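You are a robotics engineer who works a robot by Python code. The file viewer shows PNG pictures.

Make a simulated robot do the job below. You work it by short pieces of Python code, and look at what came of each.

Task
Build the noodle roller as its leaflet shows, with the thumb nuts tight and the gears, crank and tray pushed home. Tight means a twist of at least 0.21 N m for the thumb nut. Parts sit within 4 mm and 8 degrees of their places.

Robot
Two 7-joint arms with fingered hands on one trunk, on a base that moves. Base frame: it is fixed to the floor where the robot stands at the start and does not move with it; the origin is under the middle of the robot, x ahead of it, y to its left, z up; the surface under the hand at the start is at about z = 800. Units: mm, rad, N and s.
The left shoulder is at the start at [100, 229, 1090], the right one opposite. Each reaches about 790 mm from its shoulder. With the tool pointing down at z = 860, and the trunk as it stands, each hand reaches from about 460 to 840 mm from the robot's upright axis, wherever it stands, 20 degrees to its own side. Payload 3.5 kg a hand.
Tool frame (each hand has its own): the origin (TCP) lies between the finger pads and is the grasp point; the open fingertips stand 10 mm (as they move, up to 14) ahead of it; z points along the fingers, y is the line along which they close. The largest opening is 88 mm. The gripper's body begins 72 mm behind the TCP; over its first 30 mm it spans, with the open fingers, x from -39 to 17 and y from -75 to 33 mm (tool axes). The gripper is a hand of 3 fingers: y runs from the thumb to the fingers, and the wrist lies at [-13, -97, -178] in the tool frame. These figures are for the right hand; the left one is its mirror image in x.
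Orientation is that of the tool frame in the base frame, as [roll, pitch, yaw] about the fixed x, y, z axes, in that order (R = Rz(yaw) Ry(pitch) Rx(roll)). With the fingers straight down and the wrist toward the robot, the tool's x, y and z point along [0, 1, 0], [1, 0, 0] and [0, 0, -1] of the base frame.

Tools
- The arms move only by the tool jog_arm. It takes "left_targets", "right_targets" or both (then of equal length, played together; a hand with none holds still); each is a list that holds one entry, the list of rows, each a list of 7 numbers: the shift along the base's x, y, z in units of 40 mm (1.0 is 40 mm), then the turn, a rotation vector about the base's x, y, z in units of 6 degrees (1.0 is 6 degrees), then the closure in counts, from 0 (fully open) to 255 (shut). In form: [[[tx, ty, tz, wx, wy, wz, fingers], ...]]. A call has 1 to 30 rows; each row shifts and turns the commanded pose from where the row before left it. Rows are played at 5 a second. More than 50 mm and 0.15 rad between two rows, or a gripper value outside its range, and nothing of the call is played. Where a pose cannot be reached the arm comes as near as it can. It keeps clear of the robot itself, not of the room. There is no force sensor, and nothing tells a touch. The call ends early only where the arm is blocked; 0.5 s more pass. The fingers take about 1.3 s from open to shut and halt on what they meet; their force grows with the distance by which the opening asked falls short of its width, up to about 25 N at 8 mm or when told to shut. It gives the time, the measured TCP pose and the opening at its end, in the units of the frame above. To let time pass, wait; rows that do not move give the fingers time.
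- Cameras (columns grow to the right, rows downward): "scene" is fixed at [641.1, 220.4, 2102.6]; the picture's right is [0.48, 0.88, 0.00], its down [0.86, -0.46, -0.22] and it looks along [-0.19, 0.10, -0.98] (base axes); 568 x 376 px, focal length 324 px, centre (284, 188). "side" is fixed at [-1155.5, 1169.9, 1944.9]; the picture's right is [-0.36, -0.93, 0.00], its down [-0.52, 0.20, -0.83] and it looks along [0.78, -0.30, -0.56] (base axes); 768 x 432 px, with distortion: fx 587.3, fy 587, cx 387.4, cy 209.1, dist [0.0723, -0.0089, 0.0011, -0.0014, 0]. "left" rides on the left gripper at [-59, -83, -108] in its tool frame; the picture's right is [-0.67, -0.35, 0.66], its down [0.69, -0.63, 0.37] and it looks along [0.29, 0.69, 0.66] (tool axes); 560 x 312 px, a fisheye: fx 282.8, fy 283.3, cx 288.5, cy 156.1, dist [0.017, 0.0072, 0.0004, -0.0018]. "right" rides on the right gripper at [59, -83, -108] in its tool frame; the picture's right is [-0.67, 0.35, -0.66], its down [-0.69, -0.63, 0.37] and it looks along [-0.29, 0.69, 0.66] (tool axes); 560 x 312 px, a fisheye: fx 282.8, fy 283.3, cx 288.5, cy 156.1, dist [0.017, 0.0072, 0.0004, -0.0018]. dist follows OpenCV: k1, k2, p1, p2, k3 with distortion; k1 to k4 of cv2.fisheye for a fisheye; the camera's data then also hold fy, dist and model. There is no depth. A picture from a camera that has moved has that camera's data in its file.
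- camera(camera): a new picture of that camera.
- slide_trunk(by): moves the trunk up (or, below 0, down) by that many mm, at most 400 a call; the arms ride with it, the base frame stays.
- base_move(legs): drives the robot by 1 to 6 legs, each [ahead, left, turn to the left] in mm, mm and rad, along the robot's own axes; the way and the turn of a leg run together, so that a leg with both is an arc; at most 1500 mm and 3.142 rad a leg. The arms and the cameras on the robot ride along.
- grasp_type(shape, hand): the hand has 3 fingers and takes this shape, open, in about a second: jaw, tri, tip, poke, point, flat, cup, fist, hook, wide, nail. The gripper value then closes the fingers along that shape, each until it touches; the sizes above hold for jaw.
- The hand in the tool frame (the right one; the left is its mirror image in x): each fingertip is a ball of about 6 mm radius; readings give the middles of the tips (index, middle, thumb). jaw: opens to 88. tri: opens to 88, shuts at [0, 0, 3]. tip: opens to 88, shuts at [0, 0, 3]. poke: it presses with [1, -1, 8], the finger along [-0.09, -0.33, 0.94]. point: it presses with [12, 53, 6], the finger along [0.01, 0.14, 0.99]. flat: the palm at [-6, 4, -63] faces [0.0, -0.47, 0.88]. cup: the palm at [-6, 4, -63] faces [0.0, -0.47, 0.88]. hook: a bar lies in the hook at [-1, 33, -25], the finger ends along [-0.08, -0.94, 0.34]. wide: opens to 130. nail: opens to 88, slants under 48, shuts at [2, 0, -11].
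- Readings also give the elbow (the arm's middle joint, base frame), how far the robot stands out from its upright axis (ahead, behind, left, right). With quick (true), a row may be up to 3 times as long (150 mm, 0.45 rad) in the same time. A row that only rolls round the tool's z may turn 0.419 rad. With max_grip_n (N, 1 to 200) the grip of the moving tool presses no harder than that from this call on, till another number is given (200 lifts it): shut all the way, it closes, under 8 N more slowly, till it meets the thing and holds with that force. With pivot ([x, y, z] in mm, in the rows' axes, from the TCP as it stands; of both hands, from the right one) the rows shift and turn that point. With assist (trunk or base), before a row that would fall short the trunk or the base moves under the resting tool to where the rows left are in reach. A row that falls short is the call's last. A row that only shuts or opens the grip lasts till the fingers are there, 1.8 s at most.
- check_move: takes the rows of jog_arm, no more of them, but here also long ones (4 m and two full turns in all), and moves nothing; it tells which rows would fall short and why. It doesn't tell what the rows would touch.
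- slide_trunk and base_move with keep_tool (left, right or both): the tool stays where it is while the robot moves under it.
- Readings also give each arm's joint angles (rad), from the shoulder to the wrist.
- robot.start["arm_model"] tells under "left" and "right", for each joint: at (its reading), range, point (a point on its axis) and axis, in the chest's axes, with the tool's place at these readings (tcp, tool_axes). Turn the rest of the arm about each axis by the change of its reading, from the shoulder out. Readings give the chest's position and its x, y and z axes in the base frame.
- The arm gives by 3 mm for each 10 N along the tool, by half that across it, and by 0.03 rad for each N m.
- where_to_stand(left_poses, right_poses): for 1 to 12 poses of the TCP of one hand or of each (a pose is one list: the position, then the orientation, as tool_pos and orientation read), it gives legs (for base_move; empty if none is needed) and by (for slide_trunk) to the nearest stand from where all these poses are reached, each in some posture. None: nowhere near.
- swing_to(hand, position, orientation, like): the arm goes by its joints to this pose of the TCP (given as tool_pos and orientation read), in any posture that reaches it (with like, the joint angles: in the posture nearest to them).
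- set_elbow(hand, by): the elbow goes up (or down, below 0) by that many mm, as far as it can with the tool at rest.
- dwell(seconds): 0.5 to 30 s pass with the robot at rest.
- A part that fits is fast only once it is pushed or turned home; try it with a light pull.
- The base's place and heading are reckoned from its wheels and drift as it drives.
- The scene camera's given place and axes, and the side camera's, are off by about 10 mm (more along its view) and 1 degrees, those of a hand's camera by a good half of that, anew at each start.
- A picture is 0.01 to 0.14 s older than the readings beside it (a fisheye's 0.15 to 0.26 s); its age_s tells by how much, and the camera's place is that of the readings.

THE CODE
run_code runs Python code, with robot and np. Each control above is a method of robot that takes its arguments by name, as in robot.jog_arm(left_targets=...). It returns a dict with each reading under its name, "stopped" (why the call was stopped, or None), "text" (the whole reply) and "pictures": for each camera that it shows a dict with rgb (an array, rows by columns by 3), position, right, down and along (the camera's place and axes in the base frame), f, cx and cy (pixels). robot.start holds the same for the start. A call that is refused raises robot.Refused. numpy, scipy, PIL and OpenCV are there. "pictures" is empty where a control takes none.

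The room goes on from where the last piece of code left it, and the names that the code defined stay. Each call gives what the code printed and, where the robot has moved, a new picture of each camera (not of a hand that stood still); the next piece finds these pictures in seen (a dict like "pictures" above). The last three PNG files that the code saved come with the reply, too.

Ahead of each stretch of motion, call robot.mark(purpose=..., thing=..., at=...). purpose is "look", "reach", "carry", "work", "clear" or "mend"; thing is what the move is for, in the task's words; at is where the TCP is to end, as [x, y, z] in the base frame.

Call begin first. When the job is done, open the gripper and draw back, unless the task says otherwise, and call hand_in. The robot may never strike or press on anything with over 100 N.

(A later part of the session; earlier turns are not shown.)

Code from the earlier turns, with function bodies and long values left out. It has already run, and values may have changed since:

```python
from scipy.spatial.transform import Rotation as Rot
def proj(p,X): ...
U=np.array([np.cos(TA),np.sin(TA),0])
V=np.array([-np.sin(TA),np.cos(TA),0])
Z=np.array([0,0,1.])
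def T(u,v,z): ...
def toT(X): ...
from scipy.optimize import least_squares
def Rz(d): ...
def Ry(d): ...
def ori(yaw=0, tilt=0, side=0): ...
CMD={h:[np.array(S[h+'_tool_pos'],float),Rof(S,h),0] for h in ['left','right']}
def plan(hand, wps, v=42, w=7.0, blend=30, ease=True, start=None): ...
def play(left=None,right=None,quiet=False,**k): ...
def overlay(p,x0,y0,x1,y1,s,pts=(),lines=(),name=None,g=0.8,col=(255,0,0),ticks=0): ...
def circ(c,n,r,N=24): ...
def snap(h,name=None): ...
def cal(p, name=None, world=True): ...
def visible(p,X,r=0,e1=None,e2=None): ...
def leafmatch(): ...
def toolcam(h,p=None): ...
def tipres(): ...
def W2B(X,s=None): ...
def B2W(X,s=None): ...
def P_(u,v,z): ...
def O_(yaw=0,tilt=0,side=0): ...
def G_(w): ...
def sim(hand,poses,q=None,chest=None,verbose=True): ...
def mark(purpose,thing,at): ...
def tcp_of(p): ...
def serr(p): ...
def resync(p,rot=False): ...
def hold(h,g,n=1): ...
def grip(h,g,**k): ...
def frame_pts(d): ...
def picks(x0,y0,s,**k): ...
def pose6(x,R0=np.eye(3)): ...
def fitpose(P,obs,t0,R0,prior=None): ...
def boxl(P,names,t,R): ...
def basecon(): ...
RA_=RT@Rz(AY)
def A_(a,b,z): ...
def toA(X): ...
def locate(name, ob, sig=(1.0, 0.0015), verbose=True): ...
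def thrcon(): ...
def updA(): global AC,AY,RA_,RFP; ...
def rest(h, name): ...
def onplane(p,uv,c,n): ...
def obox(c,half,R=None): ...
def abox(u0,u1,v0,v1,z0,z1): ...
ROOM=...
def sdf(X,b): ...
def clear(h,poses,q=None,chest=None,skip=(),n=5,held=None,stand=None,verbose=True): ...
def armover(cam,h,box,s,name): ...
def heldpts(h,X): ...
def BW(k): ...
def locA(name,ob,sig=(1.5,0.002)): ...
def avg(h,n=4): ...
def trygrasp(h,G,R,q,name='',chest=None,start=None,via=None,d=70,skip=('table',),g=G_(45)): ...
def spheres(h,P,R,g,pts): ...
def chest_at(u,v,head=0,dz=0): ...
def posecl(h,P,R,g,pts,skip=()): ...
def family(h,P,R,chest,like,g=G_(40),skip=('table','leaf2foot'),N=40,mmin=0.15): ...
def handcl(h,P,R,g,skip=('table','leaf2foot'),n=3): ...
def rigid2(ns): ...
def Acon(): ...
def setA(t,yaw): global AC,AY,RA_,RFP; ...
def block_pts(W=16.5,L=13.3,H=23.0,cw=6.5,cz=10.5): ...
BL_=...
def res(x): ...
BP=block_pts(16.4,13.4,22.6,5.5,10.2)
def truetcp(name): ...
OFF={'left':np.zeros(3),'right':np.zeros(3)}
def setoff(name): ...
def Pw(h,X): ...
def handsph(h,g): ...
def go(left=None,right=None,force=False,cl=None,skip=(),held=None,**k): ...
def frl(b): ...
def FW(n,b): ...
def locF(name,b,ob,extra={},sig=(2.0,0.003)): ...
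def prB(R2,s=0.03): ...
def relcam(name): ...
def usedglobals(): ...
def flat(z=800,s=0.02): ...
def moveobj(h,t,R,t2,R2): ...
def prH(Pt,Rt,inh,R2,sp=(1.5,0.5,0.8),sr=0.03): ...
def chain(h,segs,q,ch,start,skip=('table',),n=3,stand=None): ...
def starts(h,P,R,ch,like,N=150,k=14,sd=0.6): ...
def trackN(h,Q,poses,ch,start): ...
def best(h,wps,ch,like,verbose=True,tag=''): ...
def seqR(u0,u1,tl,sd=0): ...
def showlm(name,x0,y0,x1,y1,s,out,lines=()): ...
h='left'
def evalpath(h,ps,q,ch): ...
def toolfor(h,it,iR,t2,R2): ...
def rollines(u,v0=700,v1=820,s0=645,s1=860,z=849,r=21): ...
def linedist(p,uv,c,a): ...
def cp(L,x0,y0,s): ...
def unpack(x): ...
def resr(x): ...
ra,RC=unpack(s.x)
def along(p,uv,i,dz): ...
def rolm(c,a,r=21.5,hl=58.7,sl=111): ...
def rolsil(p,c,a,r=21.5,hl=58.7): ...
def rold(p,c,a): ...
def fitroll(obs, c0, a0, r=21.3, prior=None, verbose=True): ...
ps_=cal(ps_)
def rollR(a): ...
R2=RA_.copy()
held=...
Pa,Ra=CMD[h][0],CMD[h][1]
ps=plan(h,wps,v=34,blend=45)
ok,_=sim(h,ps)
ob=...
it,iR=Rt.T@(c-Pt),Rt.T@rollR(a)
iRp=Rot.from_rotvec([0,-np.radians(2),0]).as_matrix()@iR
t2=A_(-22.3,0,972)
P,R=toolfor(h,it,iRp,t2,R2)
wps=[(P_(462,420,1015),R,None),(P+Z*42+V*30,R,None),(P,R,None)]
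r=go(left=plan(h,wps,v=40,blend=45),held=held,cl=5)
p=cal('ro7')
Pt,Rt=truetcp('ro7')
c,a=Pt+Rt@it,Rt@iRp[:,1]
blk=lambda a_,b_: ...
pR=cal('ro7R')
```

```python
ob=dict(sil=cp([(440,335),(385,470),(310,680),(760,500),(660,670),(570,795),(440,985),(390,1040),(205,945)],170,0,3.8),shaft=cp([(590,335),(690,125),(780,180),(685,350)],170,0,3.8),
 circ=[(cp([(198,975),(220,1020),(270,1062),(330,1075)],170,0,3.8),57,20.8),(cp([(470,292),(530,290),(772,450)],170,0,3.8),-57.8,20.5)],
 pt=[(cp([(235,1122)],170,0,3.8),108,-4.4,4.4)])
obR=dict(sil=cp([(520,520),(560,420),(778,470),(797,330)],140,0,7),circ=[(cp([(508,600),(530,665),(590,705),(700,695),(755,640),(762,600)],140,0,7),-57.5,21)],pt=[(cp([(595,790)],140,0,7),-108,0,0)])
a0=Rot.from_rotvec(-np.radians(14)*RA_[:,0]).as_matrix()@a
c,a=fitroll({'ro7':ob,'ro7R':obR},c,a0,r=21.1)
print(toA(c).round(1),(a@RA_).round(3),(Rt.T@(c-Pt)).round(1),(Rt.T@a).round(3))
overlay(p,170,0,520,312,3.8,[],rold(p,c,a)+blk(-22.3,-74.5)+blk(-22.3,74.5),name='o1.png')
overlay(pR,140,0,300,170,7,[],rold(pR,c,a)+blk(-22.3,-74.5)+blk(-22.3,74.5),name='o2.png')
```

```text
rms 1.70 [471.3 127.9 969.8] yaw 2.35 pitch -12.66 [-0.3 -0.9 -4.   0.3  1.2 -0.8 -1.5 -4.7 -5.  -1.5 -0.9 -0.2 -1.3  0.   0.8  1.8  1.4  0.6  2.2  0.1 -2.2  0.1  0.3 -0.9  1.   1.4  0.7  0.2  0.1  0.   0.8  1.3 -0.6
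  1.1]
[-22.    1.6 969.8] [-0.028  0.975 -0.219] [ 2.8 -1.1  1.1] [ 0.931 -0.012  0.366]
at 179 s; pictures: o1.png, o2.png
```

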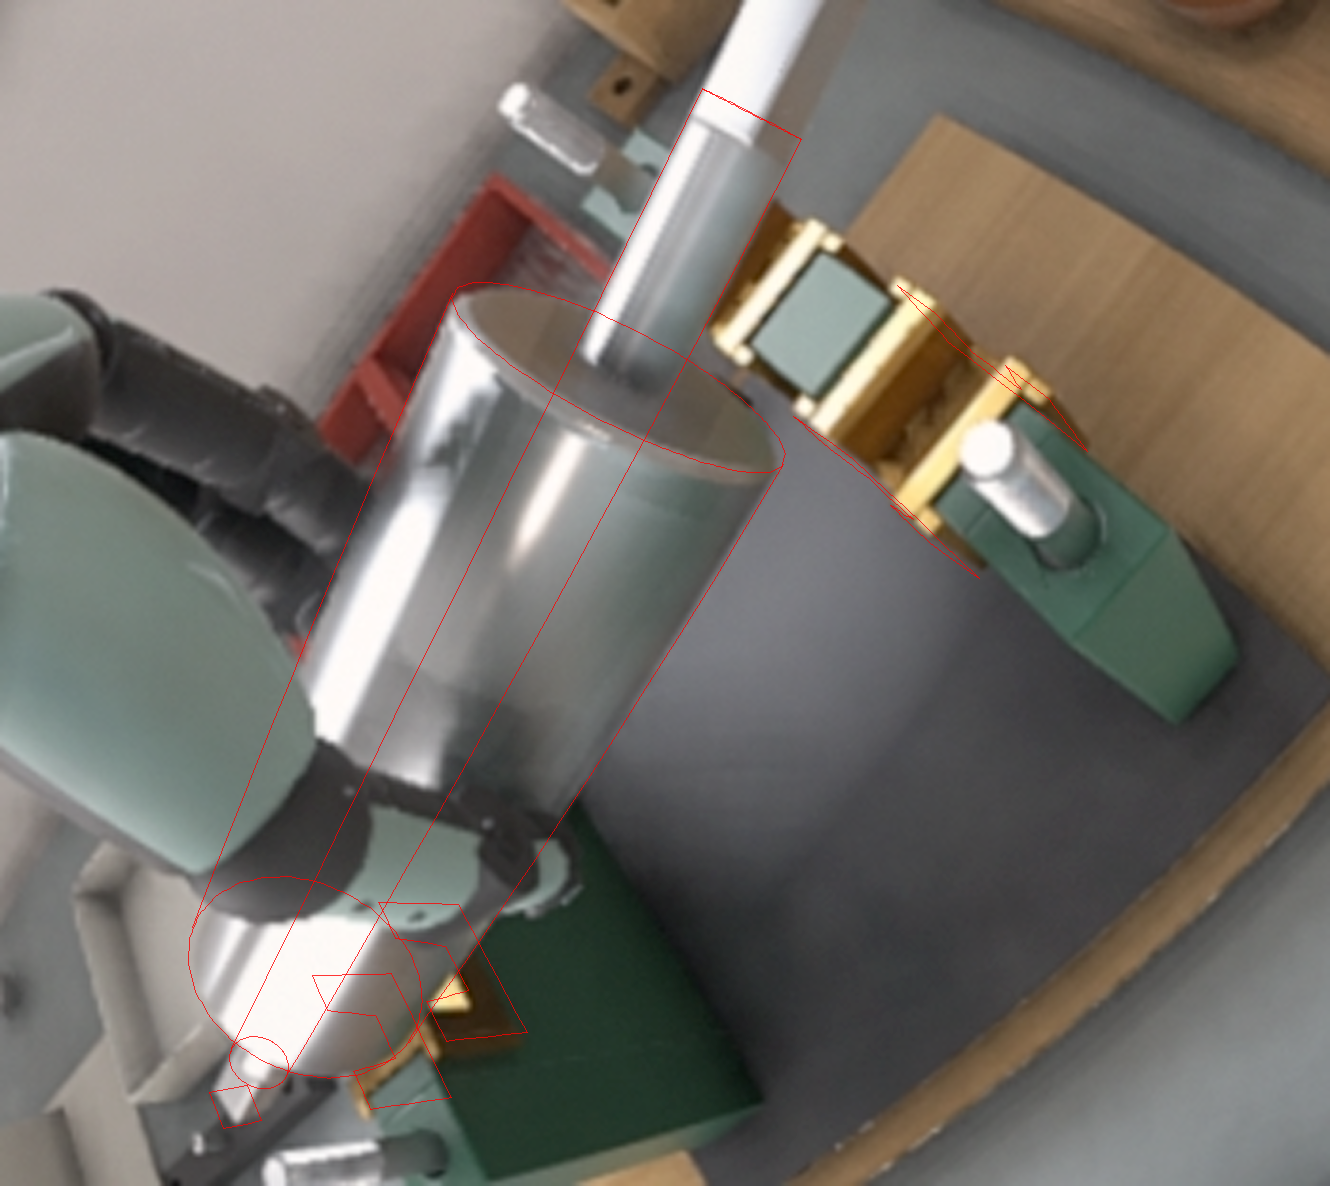

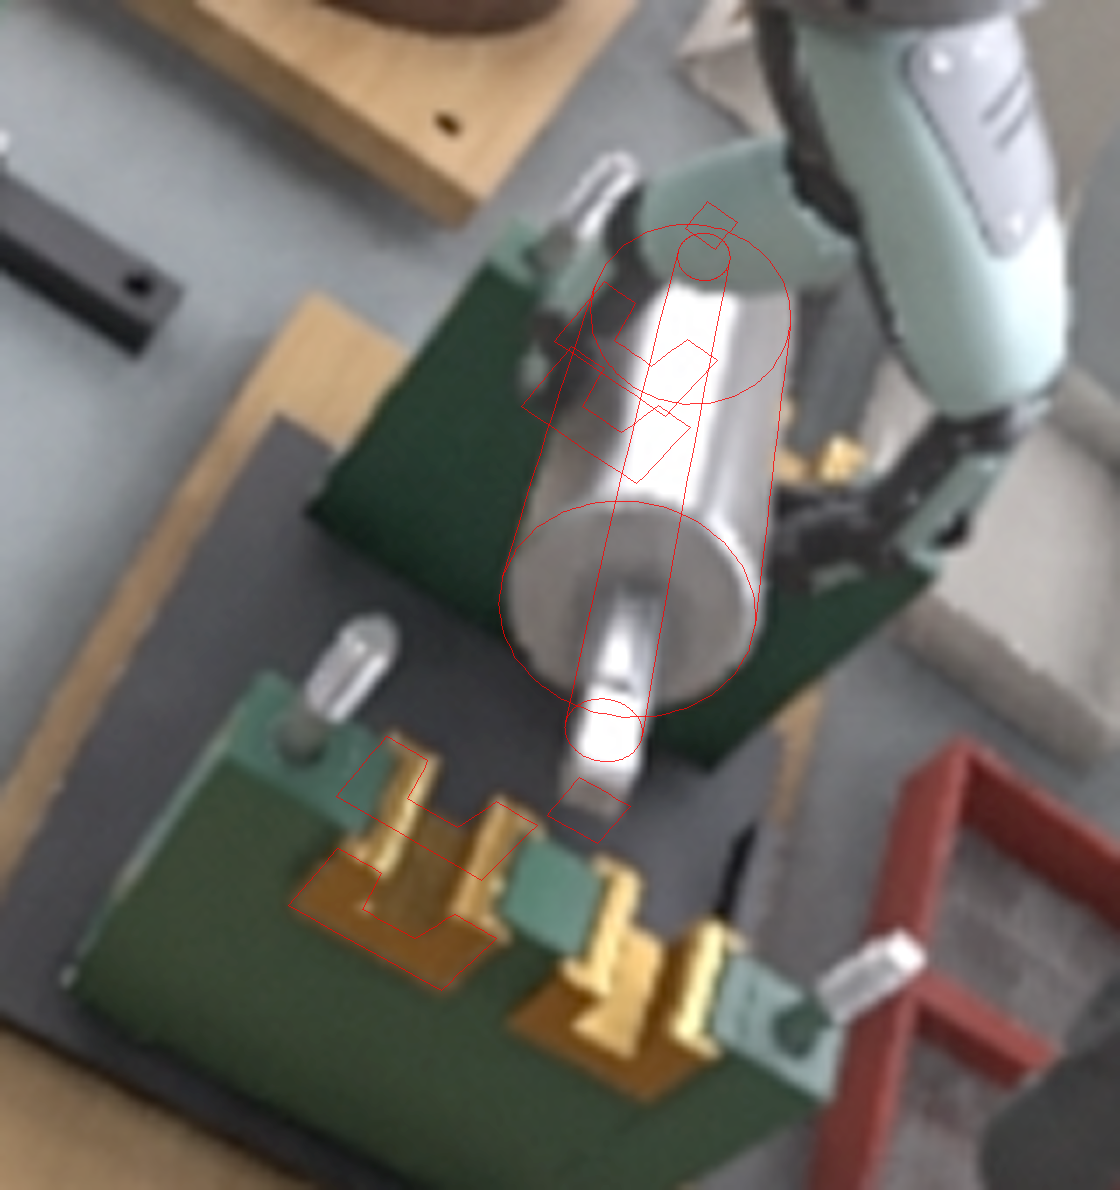

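```python
Pa,Ra=CMD[h][0],CMD[h][1]
R=Rz(-0.9)@Ra;P=Pa+RA_@np.array([0.6,-1.5,0])
mark('carry','roller',P-Z*46)
r=play(left=[(P-Z*dz,R,255) for dz in (4,11,18,24)]);print(r['left_fingertips'])
rest(h,'ro8');p=cal('ro8');Pt,Rt=truetcp('ro8');snap('right','ro8R');pR=cal('ro8R')
c=c+RA_@np.array([0.6,-1.5,-24]);a=Rz(-0.9)@a
overlay(p,170,0,520,312,3.8,[],rold(p,c,a)+blk(-22.3,-74.5)+blk(-22.3,74.5),name='o1.png')
overlay(pR,140,0,300,170,7,[],rold(pR,c,a)+blk(-22.3,-74.5)+blk(-22.3,74.5),name='o2.png')
```

```text
t 179.8 stopped None base [-73.6, 111.6, 0.324] chest [-74.3, 110.1, 1198.7]
left T [472.6 122.4 944.8] err [ 0.8 -3.3  0.8] rot err [0.42 0.31 0.23] w 33.8 elb [ 311.  382. 1124.] q [ 1.33  0.39 -1.16  1.58  1.38 -2.04  1.98]
[[-5.4, 21.8, 2.6], [9.2, 22.3, 3.4], [0.2, -26.1, 3.1]]
left settled [472.9 121.8 946.3] err [ 1.1 -3.8  2.3] [0.44 0.29 0.15]
at 180 s; pictures: scene, left, side, o1.png, o2.png
```

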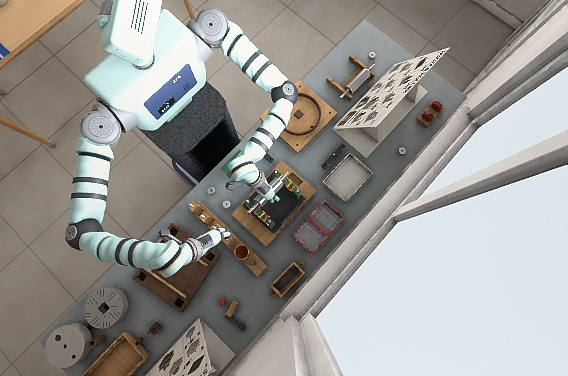

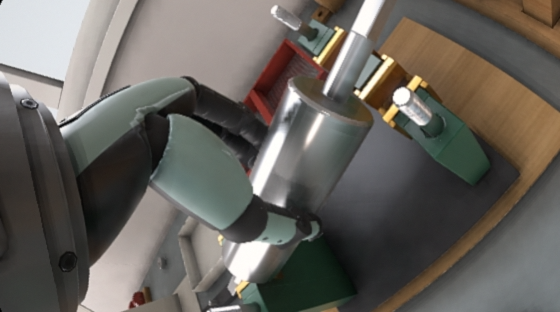

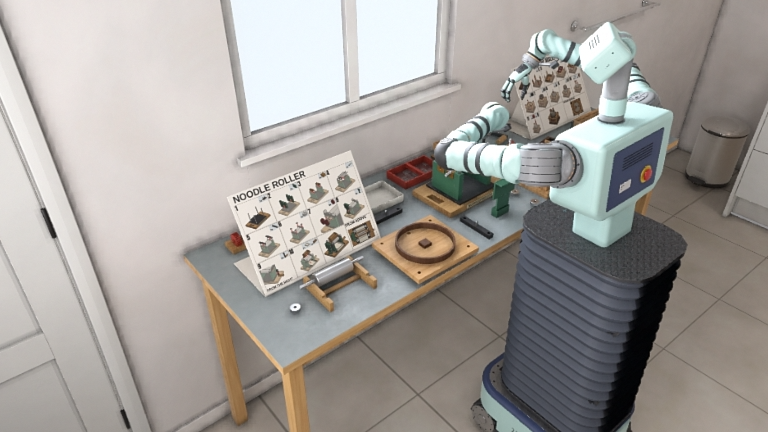

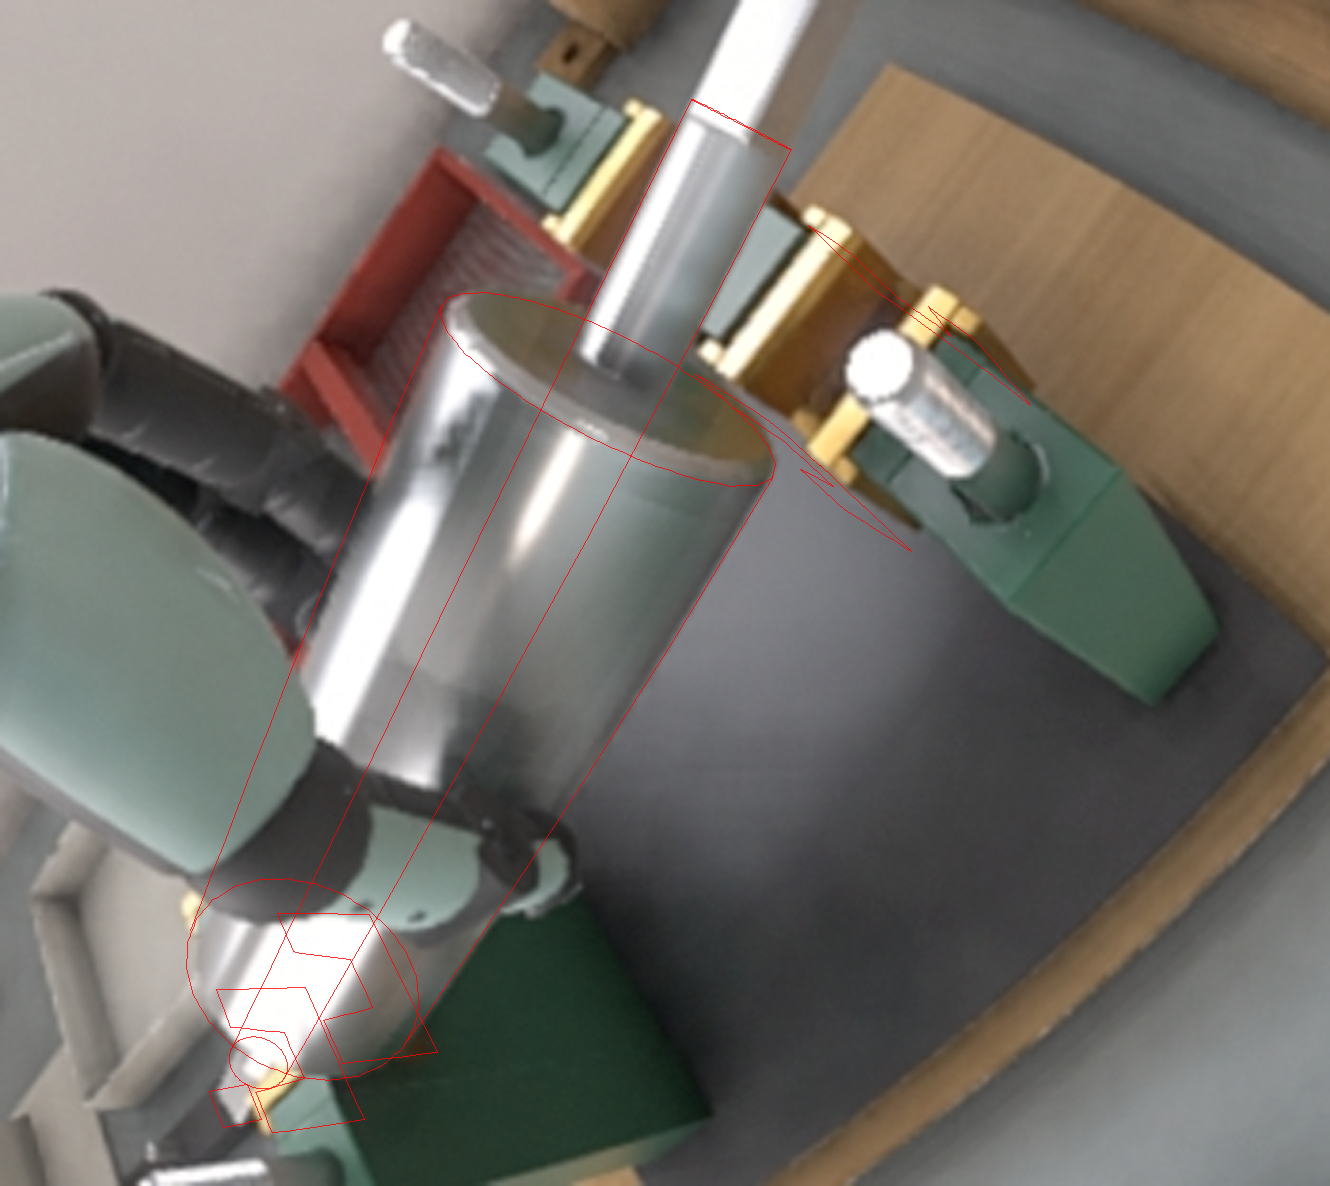

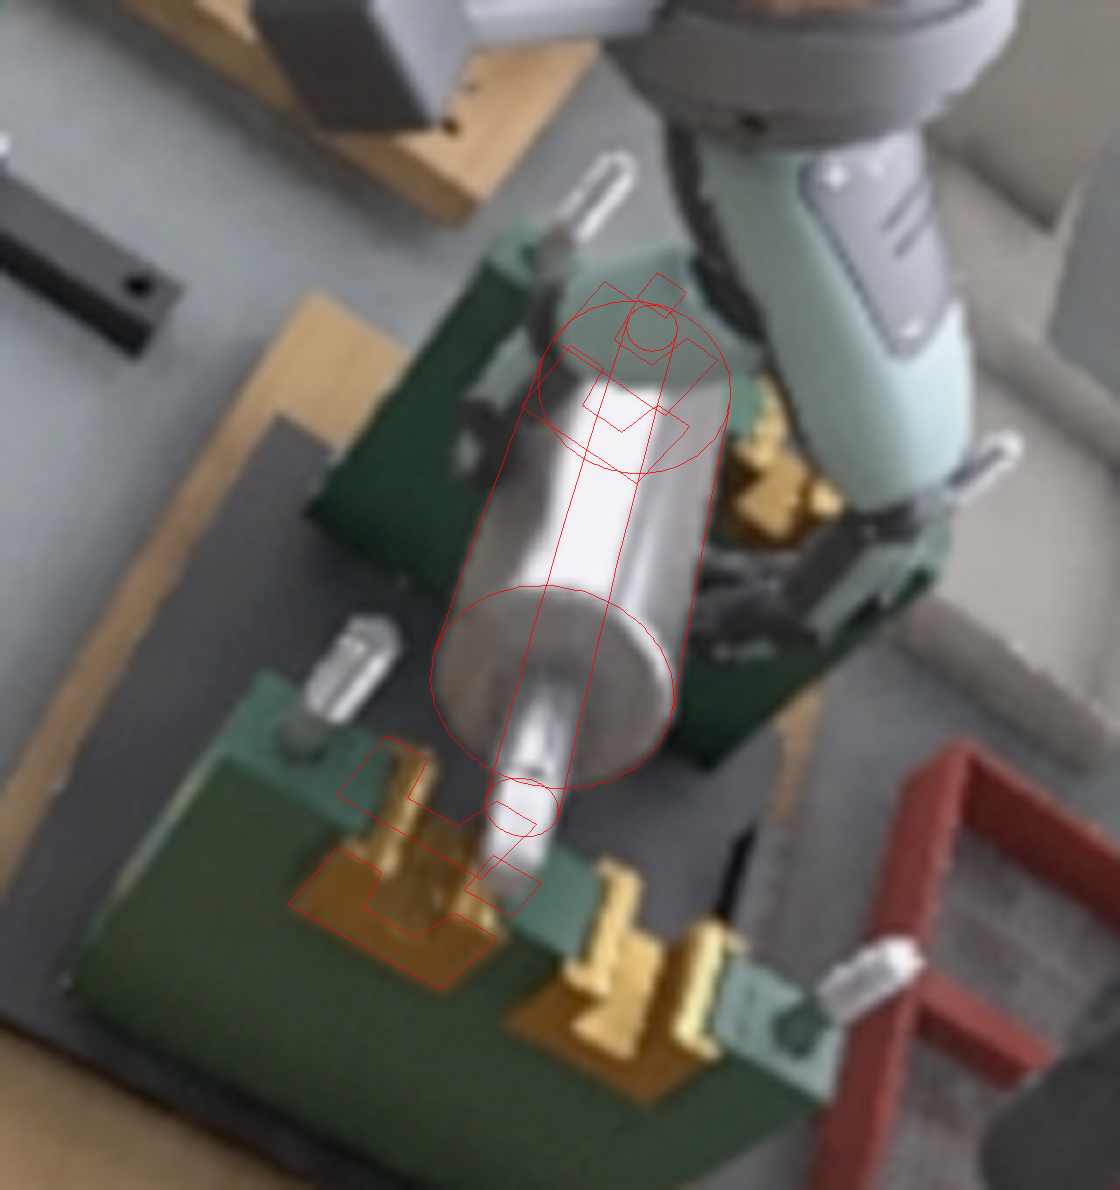

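```python
OFF[h]=T(1.2,-3,1.5)
c=c+RA_@np.array([0,0.3,0]);a_=a.copy()
ps=[]
R0_=rollR(a_)
for f in (0.2,0.45,0.7,0.88,1.0):
    pit=-12.7*(1-f)-1.0*f;ax=Rot.from_rotvec(np.radians(pit)*RA_[:,0]).as_matrix()@RA_[:,1]
    zl=(c[2]+75*a_[2])*(1-f)+925.0*f
    cc=A_(-22.1,0,zl-75*ax[2])
    ps.append(moveobj(h,c,R0_,cc,rollR(ax))+(255,))
print(toA(c).round(1),c[2]+75*a_[2])
r=go(left=ps,skip=('frameL','frameR'));print(r['left_fingertips'])
c,a=cc,ax
rest(h,'ro9');p=cal('ro9');snap('right','ro9R');pR=cal('ro9R')
overlay(p,170,0,520,312,3.8,[],rold(p,c,a),name='o1.png')
overlay(pR,140,0,300,170,7,[],rold(pR,c,a),name='o2.png')
```

```text
[-21.4   0.4 945.8] 929.4145791339407
left ok rows 5 min margin 0.69 j2 row 4 err 0.1 camgap 102 max dq 0.04 elbow zmin 1121 end elb [ 312.  351. 1121.] q [ 1.36  0.29 -1.26  1.44  1.4  -2.14  1.96]
  clear: [('rod-54-74', (33, 'thumb', 4)), ('rod54-74', (46, 'knuck', 4)), ('rod-5474', (65, 'fing', 4)), ('rod5474', (73, 'fing', 0))]
t 181.2 stopped None base [-73.6, 111.6, 0.324] chest [-74.1, 109.8, 1198.7]
left T [471.4 121.1 925.4] err [ 0.3 -4.5  1.7] rot err [-0.01 -0.11  0.19] w 32.7 elb [ 309.  352. 1125.] q [ 1.37  0.28 -1.26  1.44  1.41 -2.16  1.98]
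[[-4.8, 22.1, 4.1], [9.4, 22.9, 2.5], [-1.5, -25.6, 2.1]]
left settled [472.9 121.8 926.3] err [ 1.8 -3.6  2.7] [-0.04 -0.15  0.1 ]
at 181 s; pictures: scene, left, side, o1.png, o2.png
```

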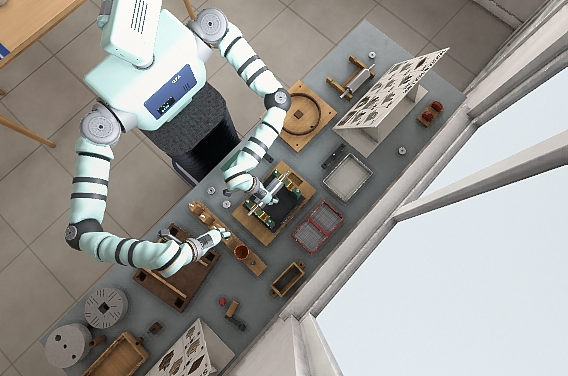

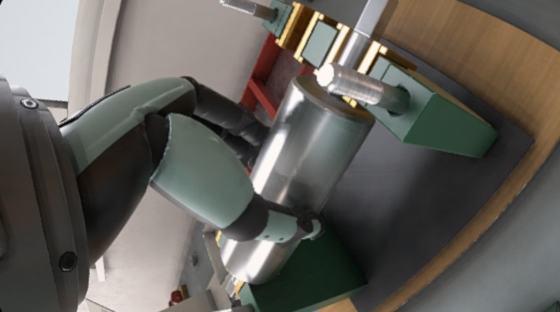

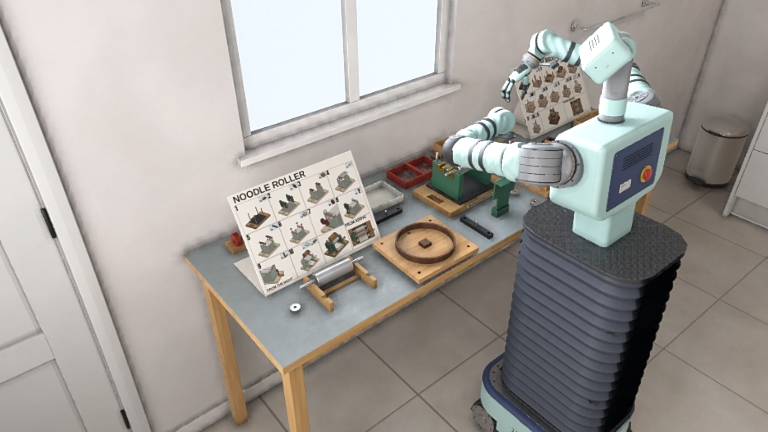

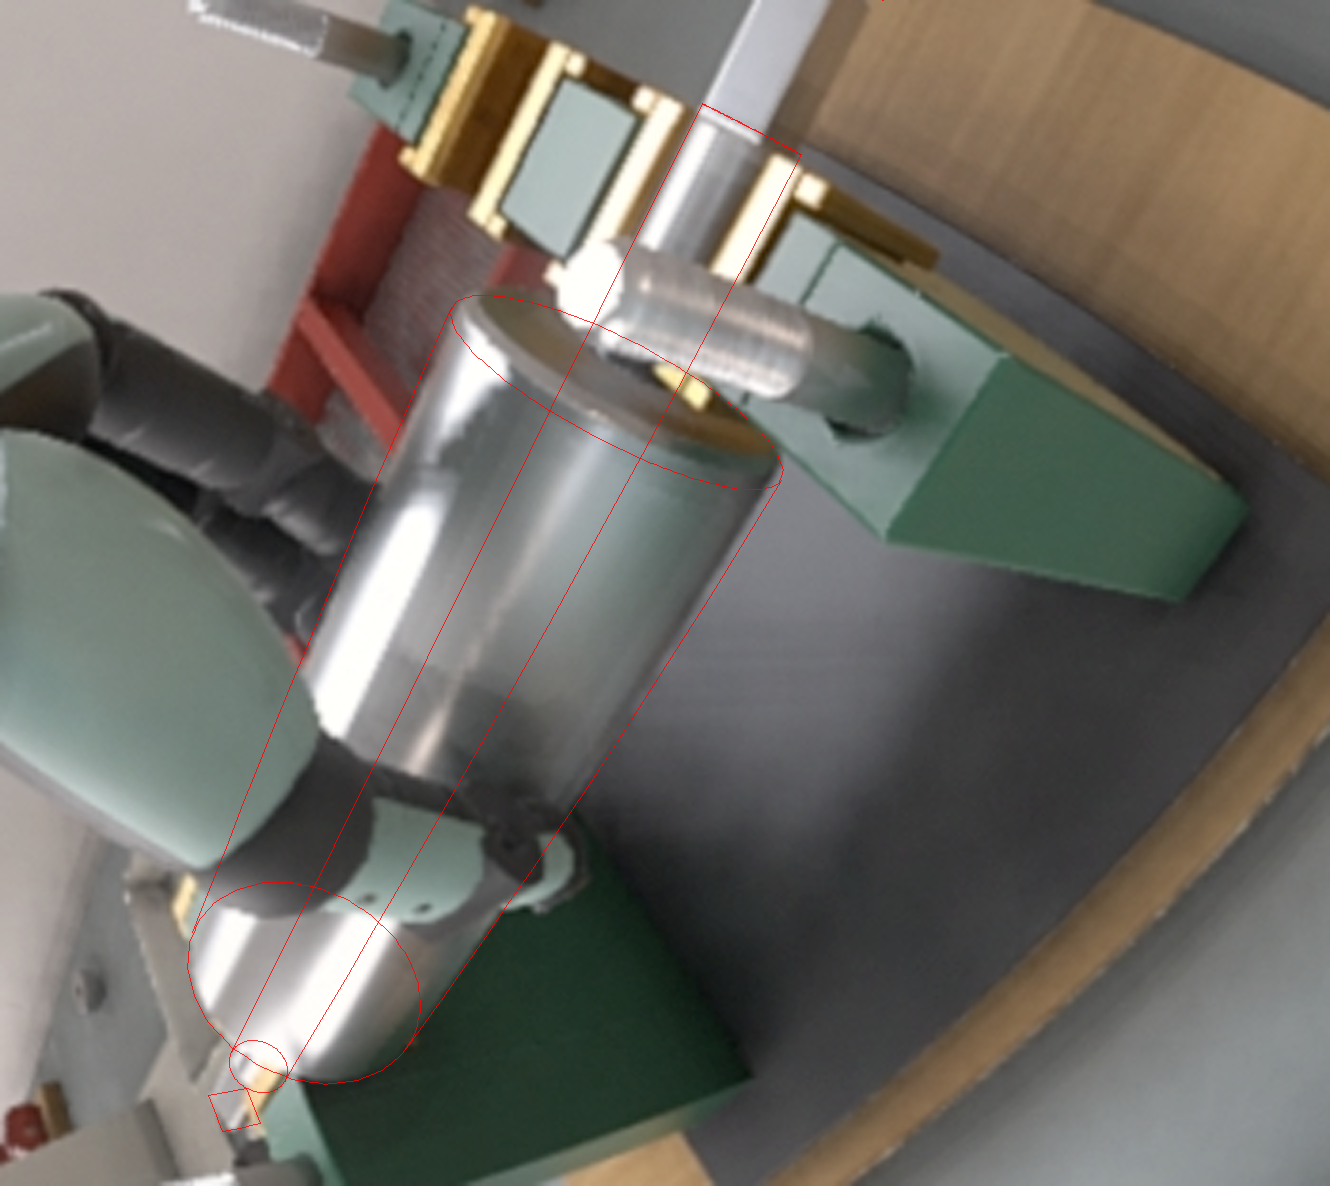

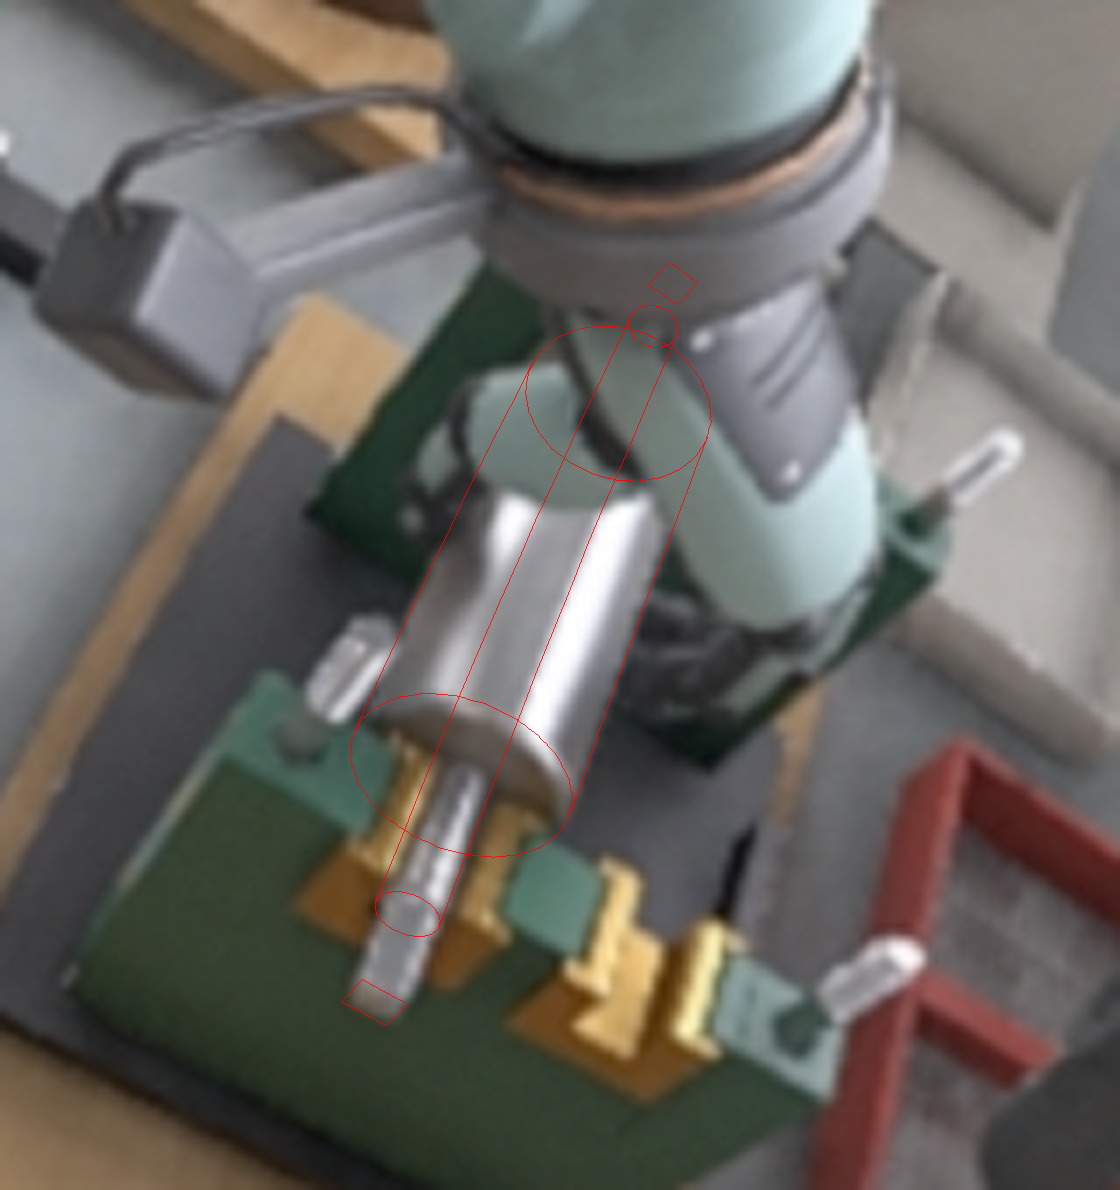

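```python
Pa,Ra=CMD[h][0],CMD[h][1]
r=play(left=[(Pa-Z*3,Rot.from_rotvec(np.radians(0.8)*RA_[:,0]).as_matrix()@Ra,255)])
mark('clear','roller',Pa+Z*70)
g=G_(60);r=grip(h,g)
rest(h,'ro10');p=cal('ro10');snap('right','ro10R');pR=cal('ro10R')
c,a=A_(-22.3,0,923),RA_[:,1]
overlay(p,170,0,520,312,3.8,[],rold(p,c,a),name='o1.png')
overlay(pR,140,0,300,170,7,[],rold(pR,c,a),name='o2.png')
```

```text
t 181.5 stopped None base [-73.6, 111.6, 0.324] chest [-74.7, 111.4, 1199.2]
left T [471.9 122.  924.9] err [ 0.9 -3.5  4.2] rot err [-0.06 -0.14  0.02] w 32.7 elb [ 309.  346. 1126.] q [ 1.37  0.27 -1.26  1.43  1.41 -2.17  1.98]
t 182.9 stopped None base [-73.6, 111.6, 0.324] chest [-75.3, 110.6, 1197.6]
left T [471.4 121.5 922.5] err [ 0.4 -4.   1.8] rot err [-0.06 -0.09 -0.02] w 63.0 elb [ 312.  350. 1126.] q [ 1.37  0.27 -1.26  1.43  1.41 -2.16  1.98]
[[-4.8, 35.6, 3.5], [9.3, 35.5, 2.7], [0.5, -36.6, 2.1]]
left settled [470.5 122.8 923.1] err [-0.6 -2.6  2.5] [-0.01 -0.13  0.09]
at 183 s; pictures: scene, left, side, o1.png, o2.png
```

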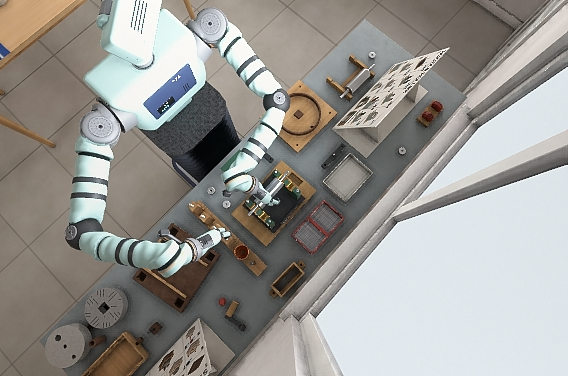

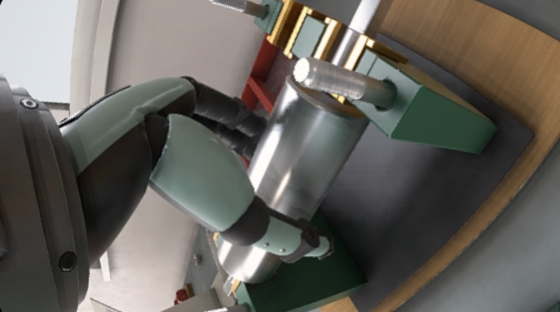

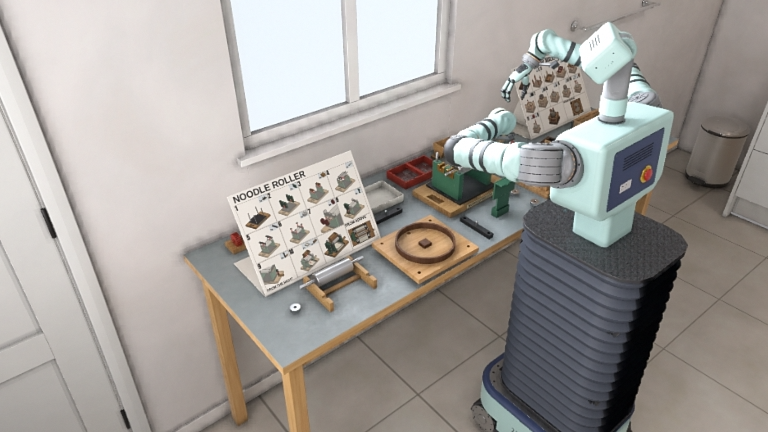

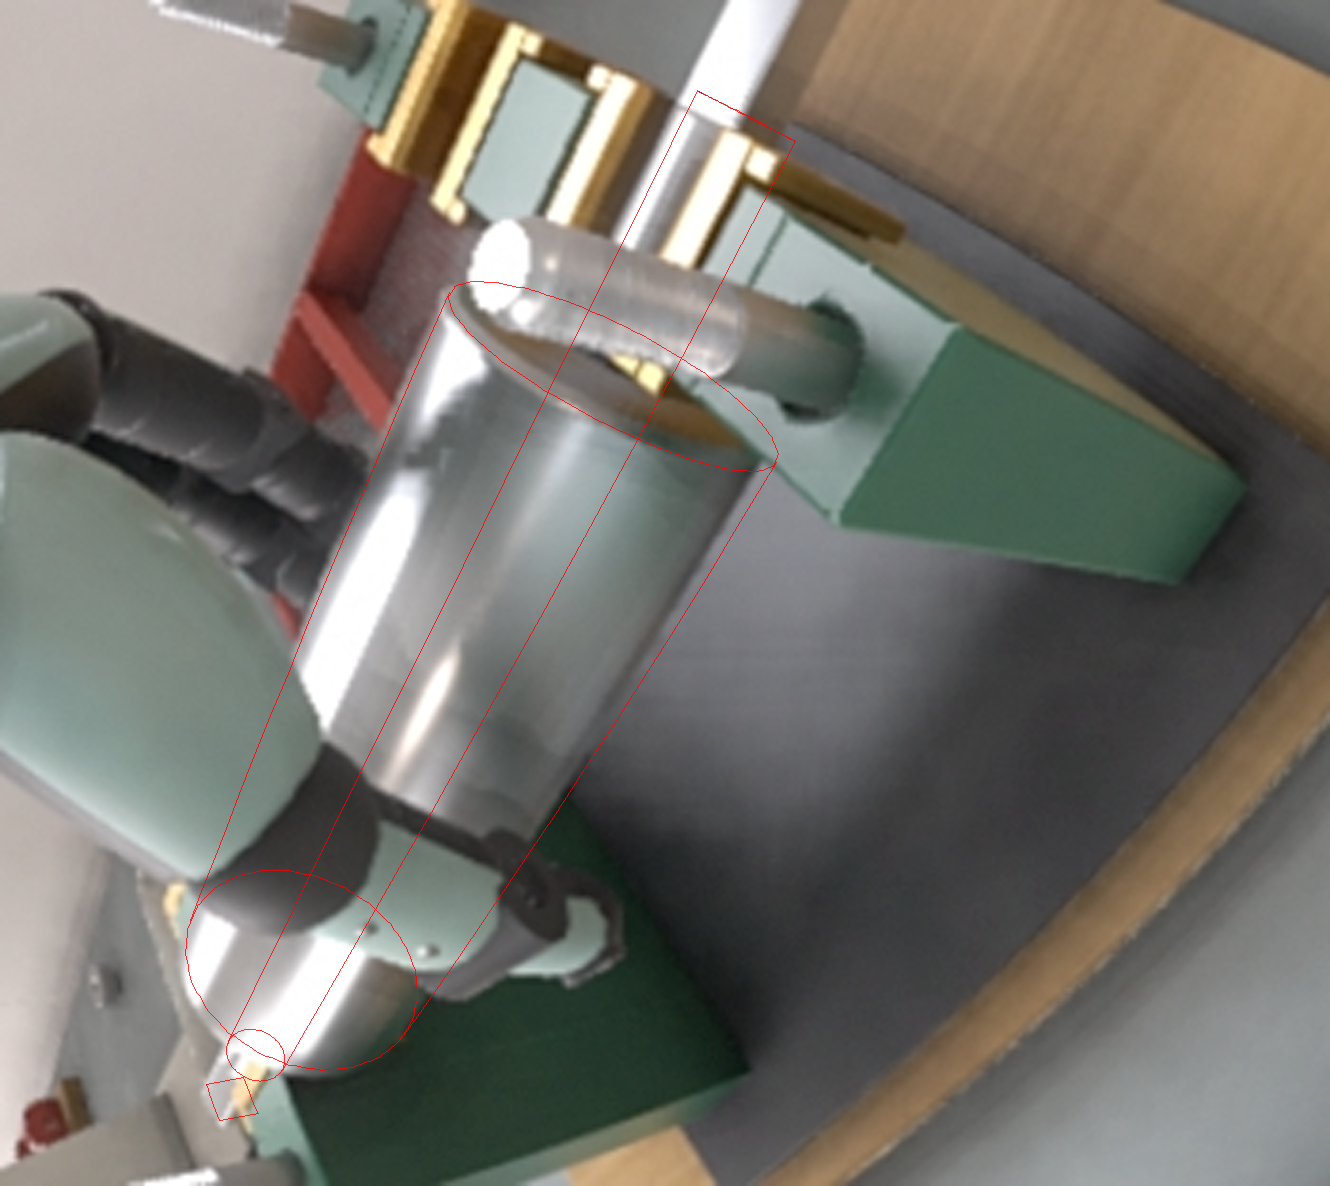

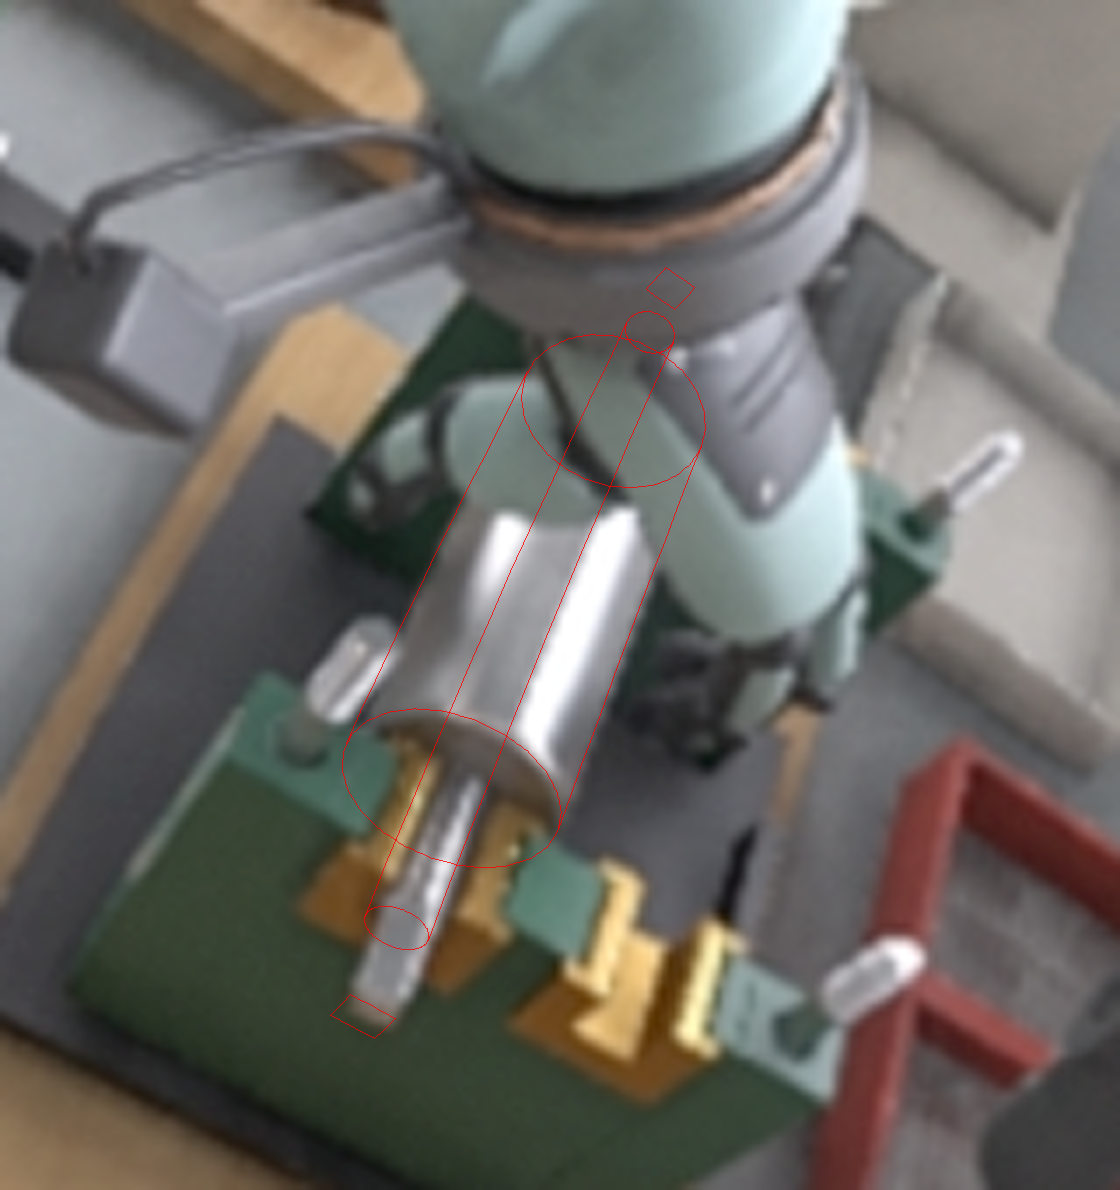

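```python
ROOM['rollF']=obox(A_(-22.3,0,923),[15,58,15]);ROOM['rollF2']=obox(A_(-22.3,0,923),[15,58,15],RA_@Ry(45))
rl=ROOM.pop('rollers')
Pa,Ra=CMD[h][0],CMD[h][1]
c2=RC[1]-ra*3.0+T(-1.5,0,-0.5)
RG=O_(-1.5,-30,0);g=G_(58)
OFF[h]=T(0,-4,2.2)
Pg=Pw(h,c2-ori(-1.5,-30,0)[:,2]*2)
wps=[(Pa+Z*70+V*8,Ra,g),(P_(450,430,1015),O_(0,-18,3),g),(P_(415,680,960),O_(-1.5,-28,0),g),(Pg+Z*66,RG,g)]
ps=plan(h,wps);ok,q=sim(h,ps);o=clear(h,ps)
ps2=plan(h,[(Pg+Z*35+U*12,RG,g),(Pg,RG,g)],start=ps[-1],v=18);sim(h,ps2,q);clear(h,ps2,q)
if ok and o[0][1][0]>5:
    mark('reach','roller',Pg)
    r=go(left=ps)
    rest(h,'rp1');p=cal('rp1')
    overlay(p,210,0,560,312,3.8,[],rold(p,c2,ra),name='o1.png')
    snap('right','rp1R');pR=cal('rp1R');overlay(pR,140,0,300,170,7,[],rold(pR,c,a),name='o2.png')
```

```text
left ok rows 19 min margin 0.58 j6 row 2 err 0.0 camgap 90 max dq 0.20 elbow zmin 1129 end elb [ 158.  625. 1129.] q [ 0.72  1.2  -0.44  0.72  1.83 -1.66  0.01]
  clear: [('rollF2', (13, 'fing', 0)), ('rollF', (14, 'fing', 0)), ('rod-5474', (26, 'thumb', 3)), ('leaflet', (40, 'fing', 18)), ('rod5474', (41, 'fing', 3))]
left ok rows 5 min margin 0.42 j4 row 4 err 0.0 camgap 90 max dq 0.11 elbow zmin 1103 end elb [ 186.  599. 1103.] q [ 0.77  1.06 -0.47  0.45  1.73 -1.49 -0.2 ]
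  clear: [('cradle', (-3, 'fing', 4)), ('table', (3, 'fing', 4)), ('leaflet', (7, 'fing', 4)), ('leafback', (39, 'palm', 1)), ('cradleL', (44, 'fing', 4))]
left ok rows 19 min margin 0.58 j6 row 2 err 0.0 camgap 90 max dq 0.20 elbow zmin 1129 end elb [ 158.  625. 1129.] q [ 0.72  1.2  -0.44  0.72  1.83 -1.66  0.01]
  clear: [('rollF2', (13, 'fing', 0)), ('rollF', (14, 'fing', 0)), ('rod-5474', (26, 'thumb', 3)), ('leaflet', (40, 'fing', 18))]
t 188.0 stopped None base [-73.6, 111.6, 0.324] chest [-76.8, 112.7, 1198.4]
left T [397.7 756.8 898.8] err [ 1.2 -4.3  3.3] rot err [-0.   -0.17  0.03] w 59.0 elb [ 149.  630. 1128.] q [ 0.68  1.22 -0.4   0.79  1.83 -1.68  0.07]
left settled [398.8 757.3 899.3] err [ 1.8 -3.6  3.8] [ 0.01  0.02 -0.05]
at 188 s; pictures: scene, left, side, o1.png, o2.png
```

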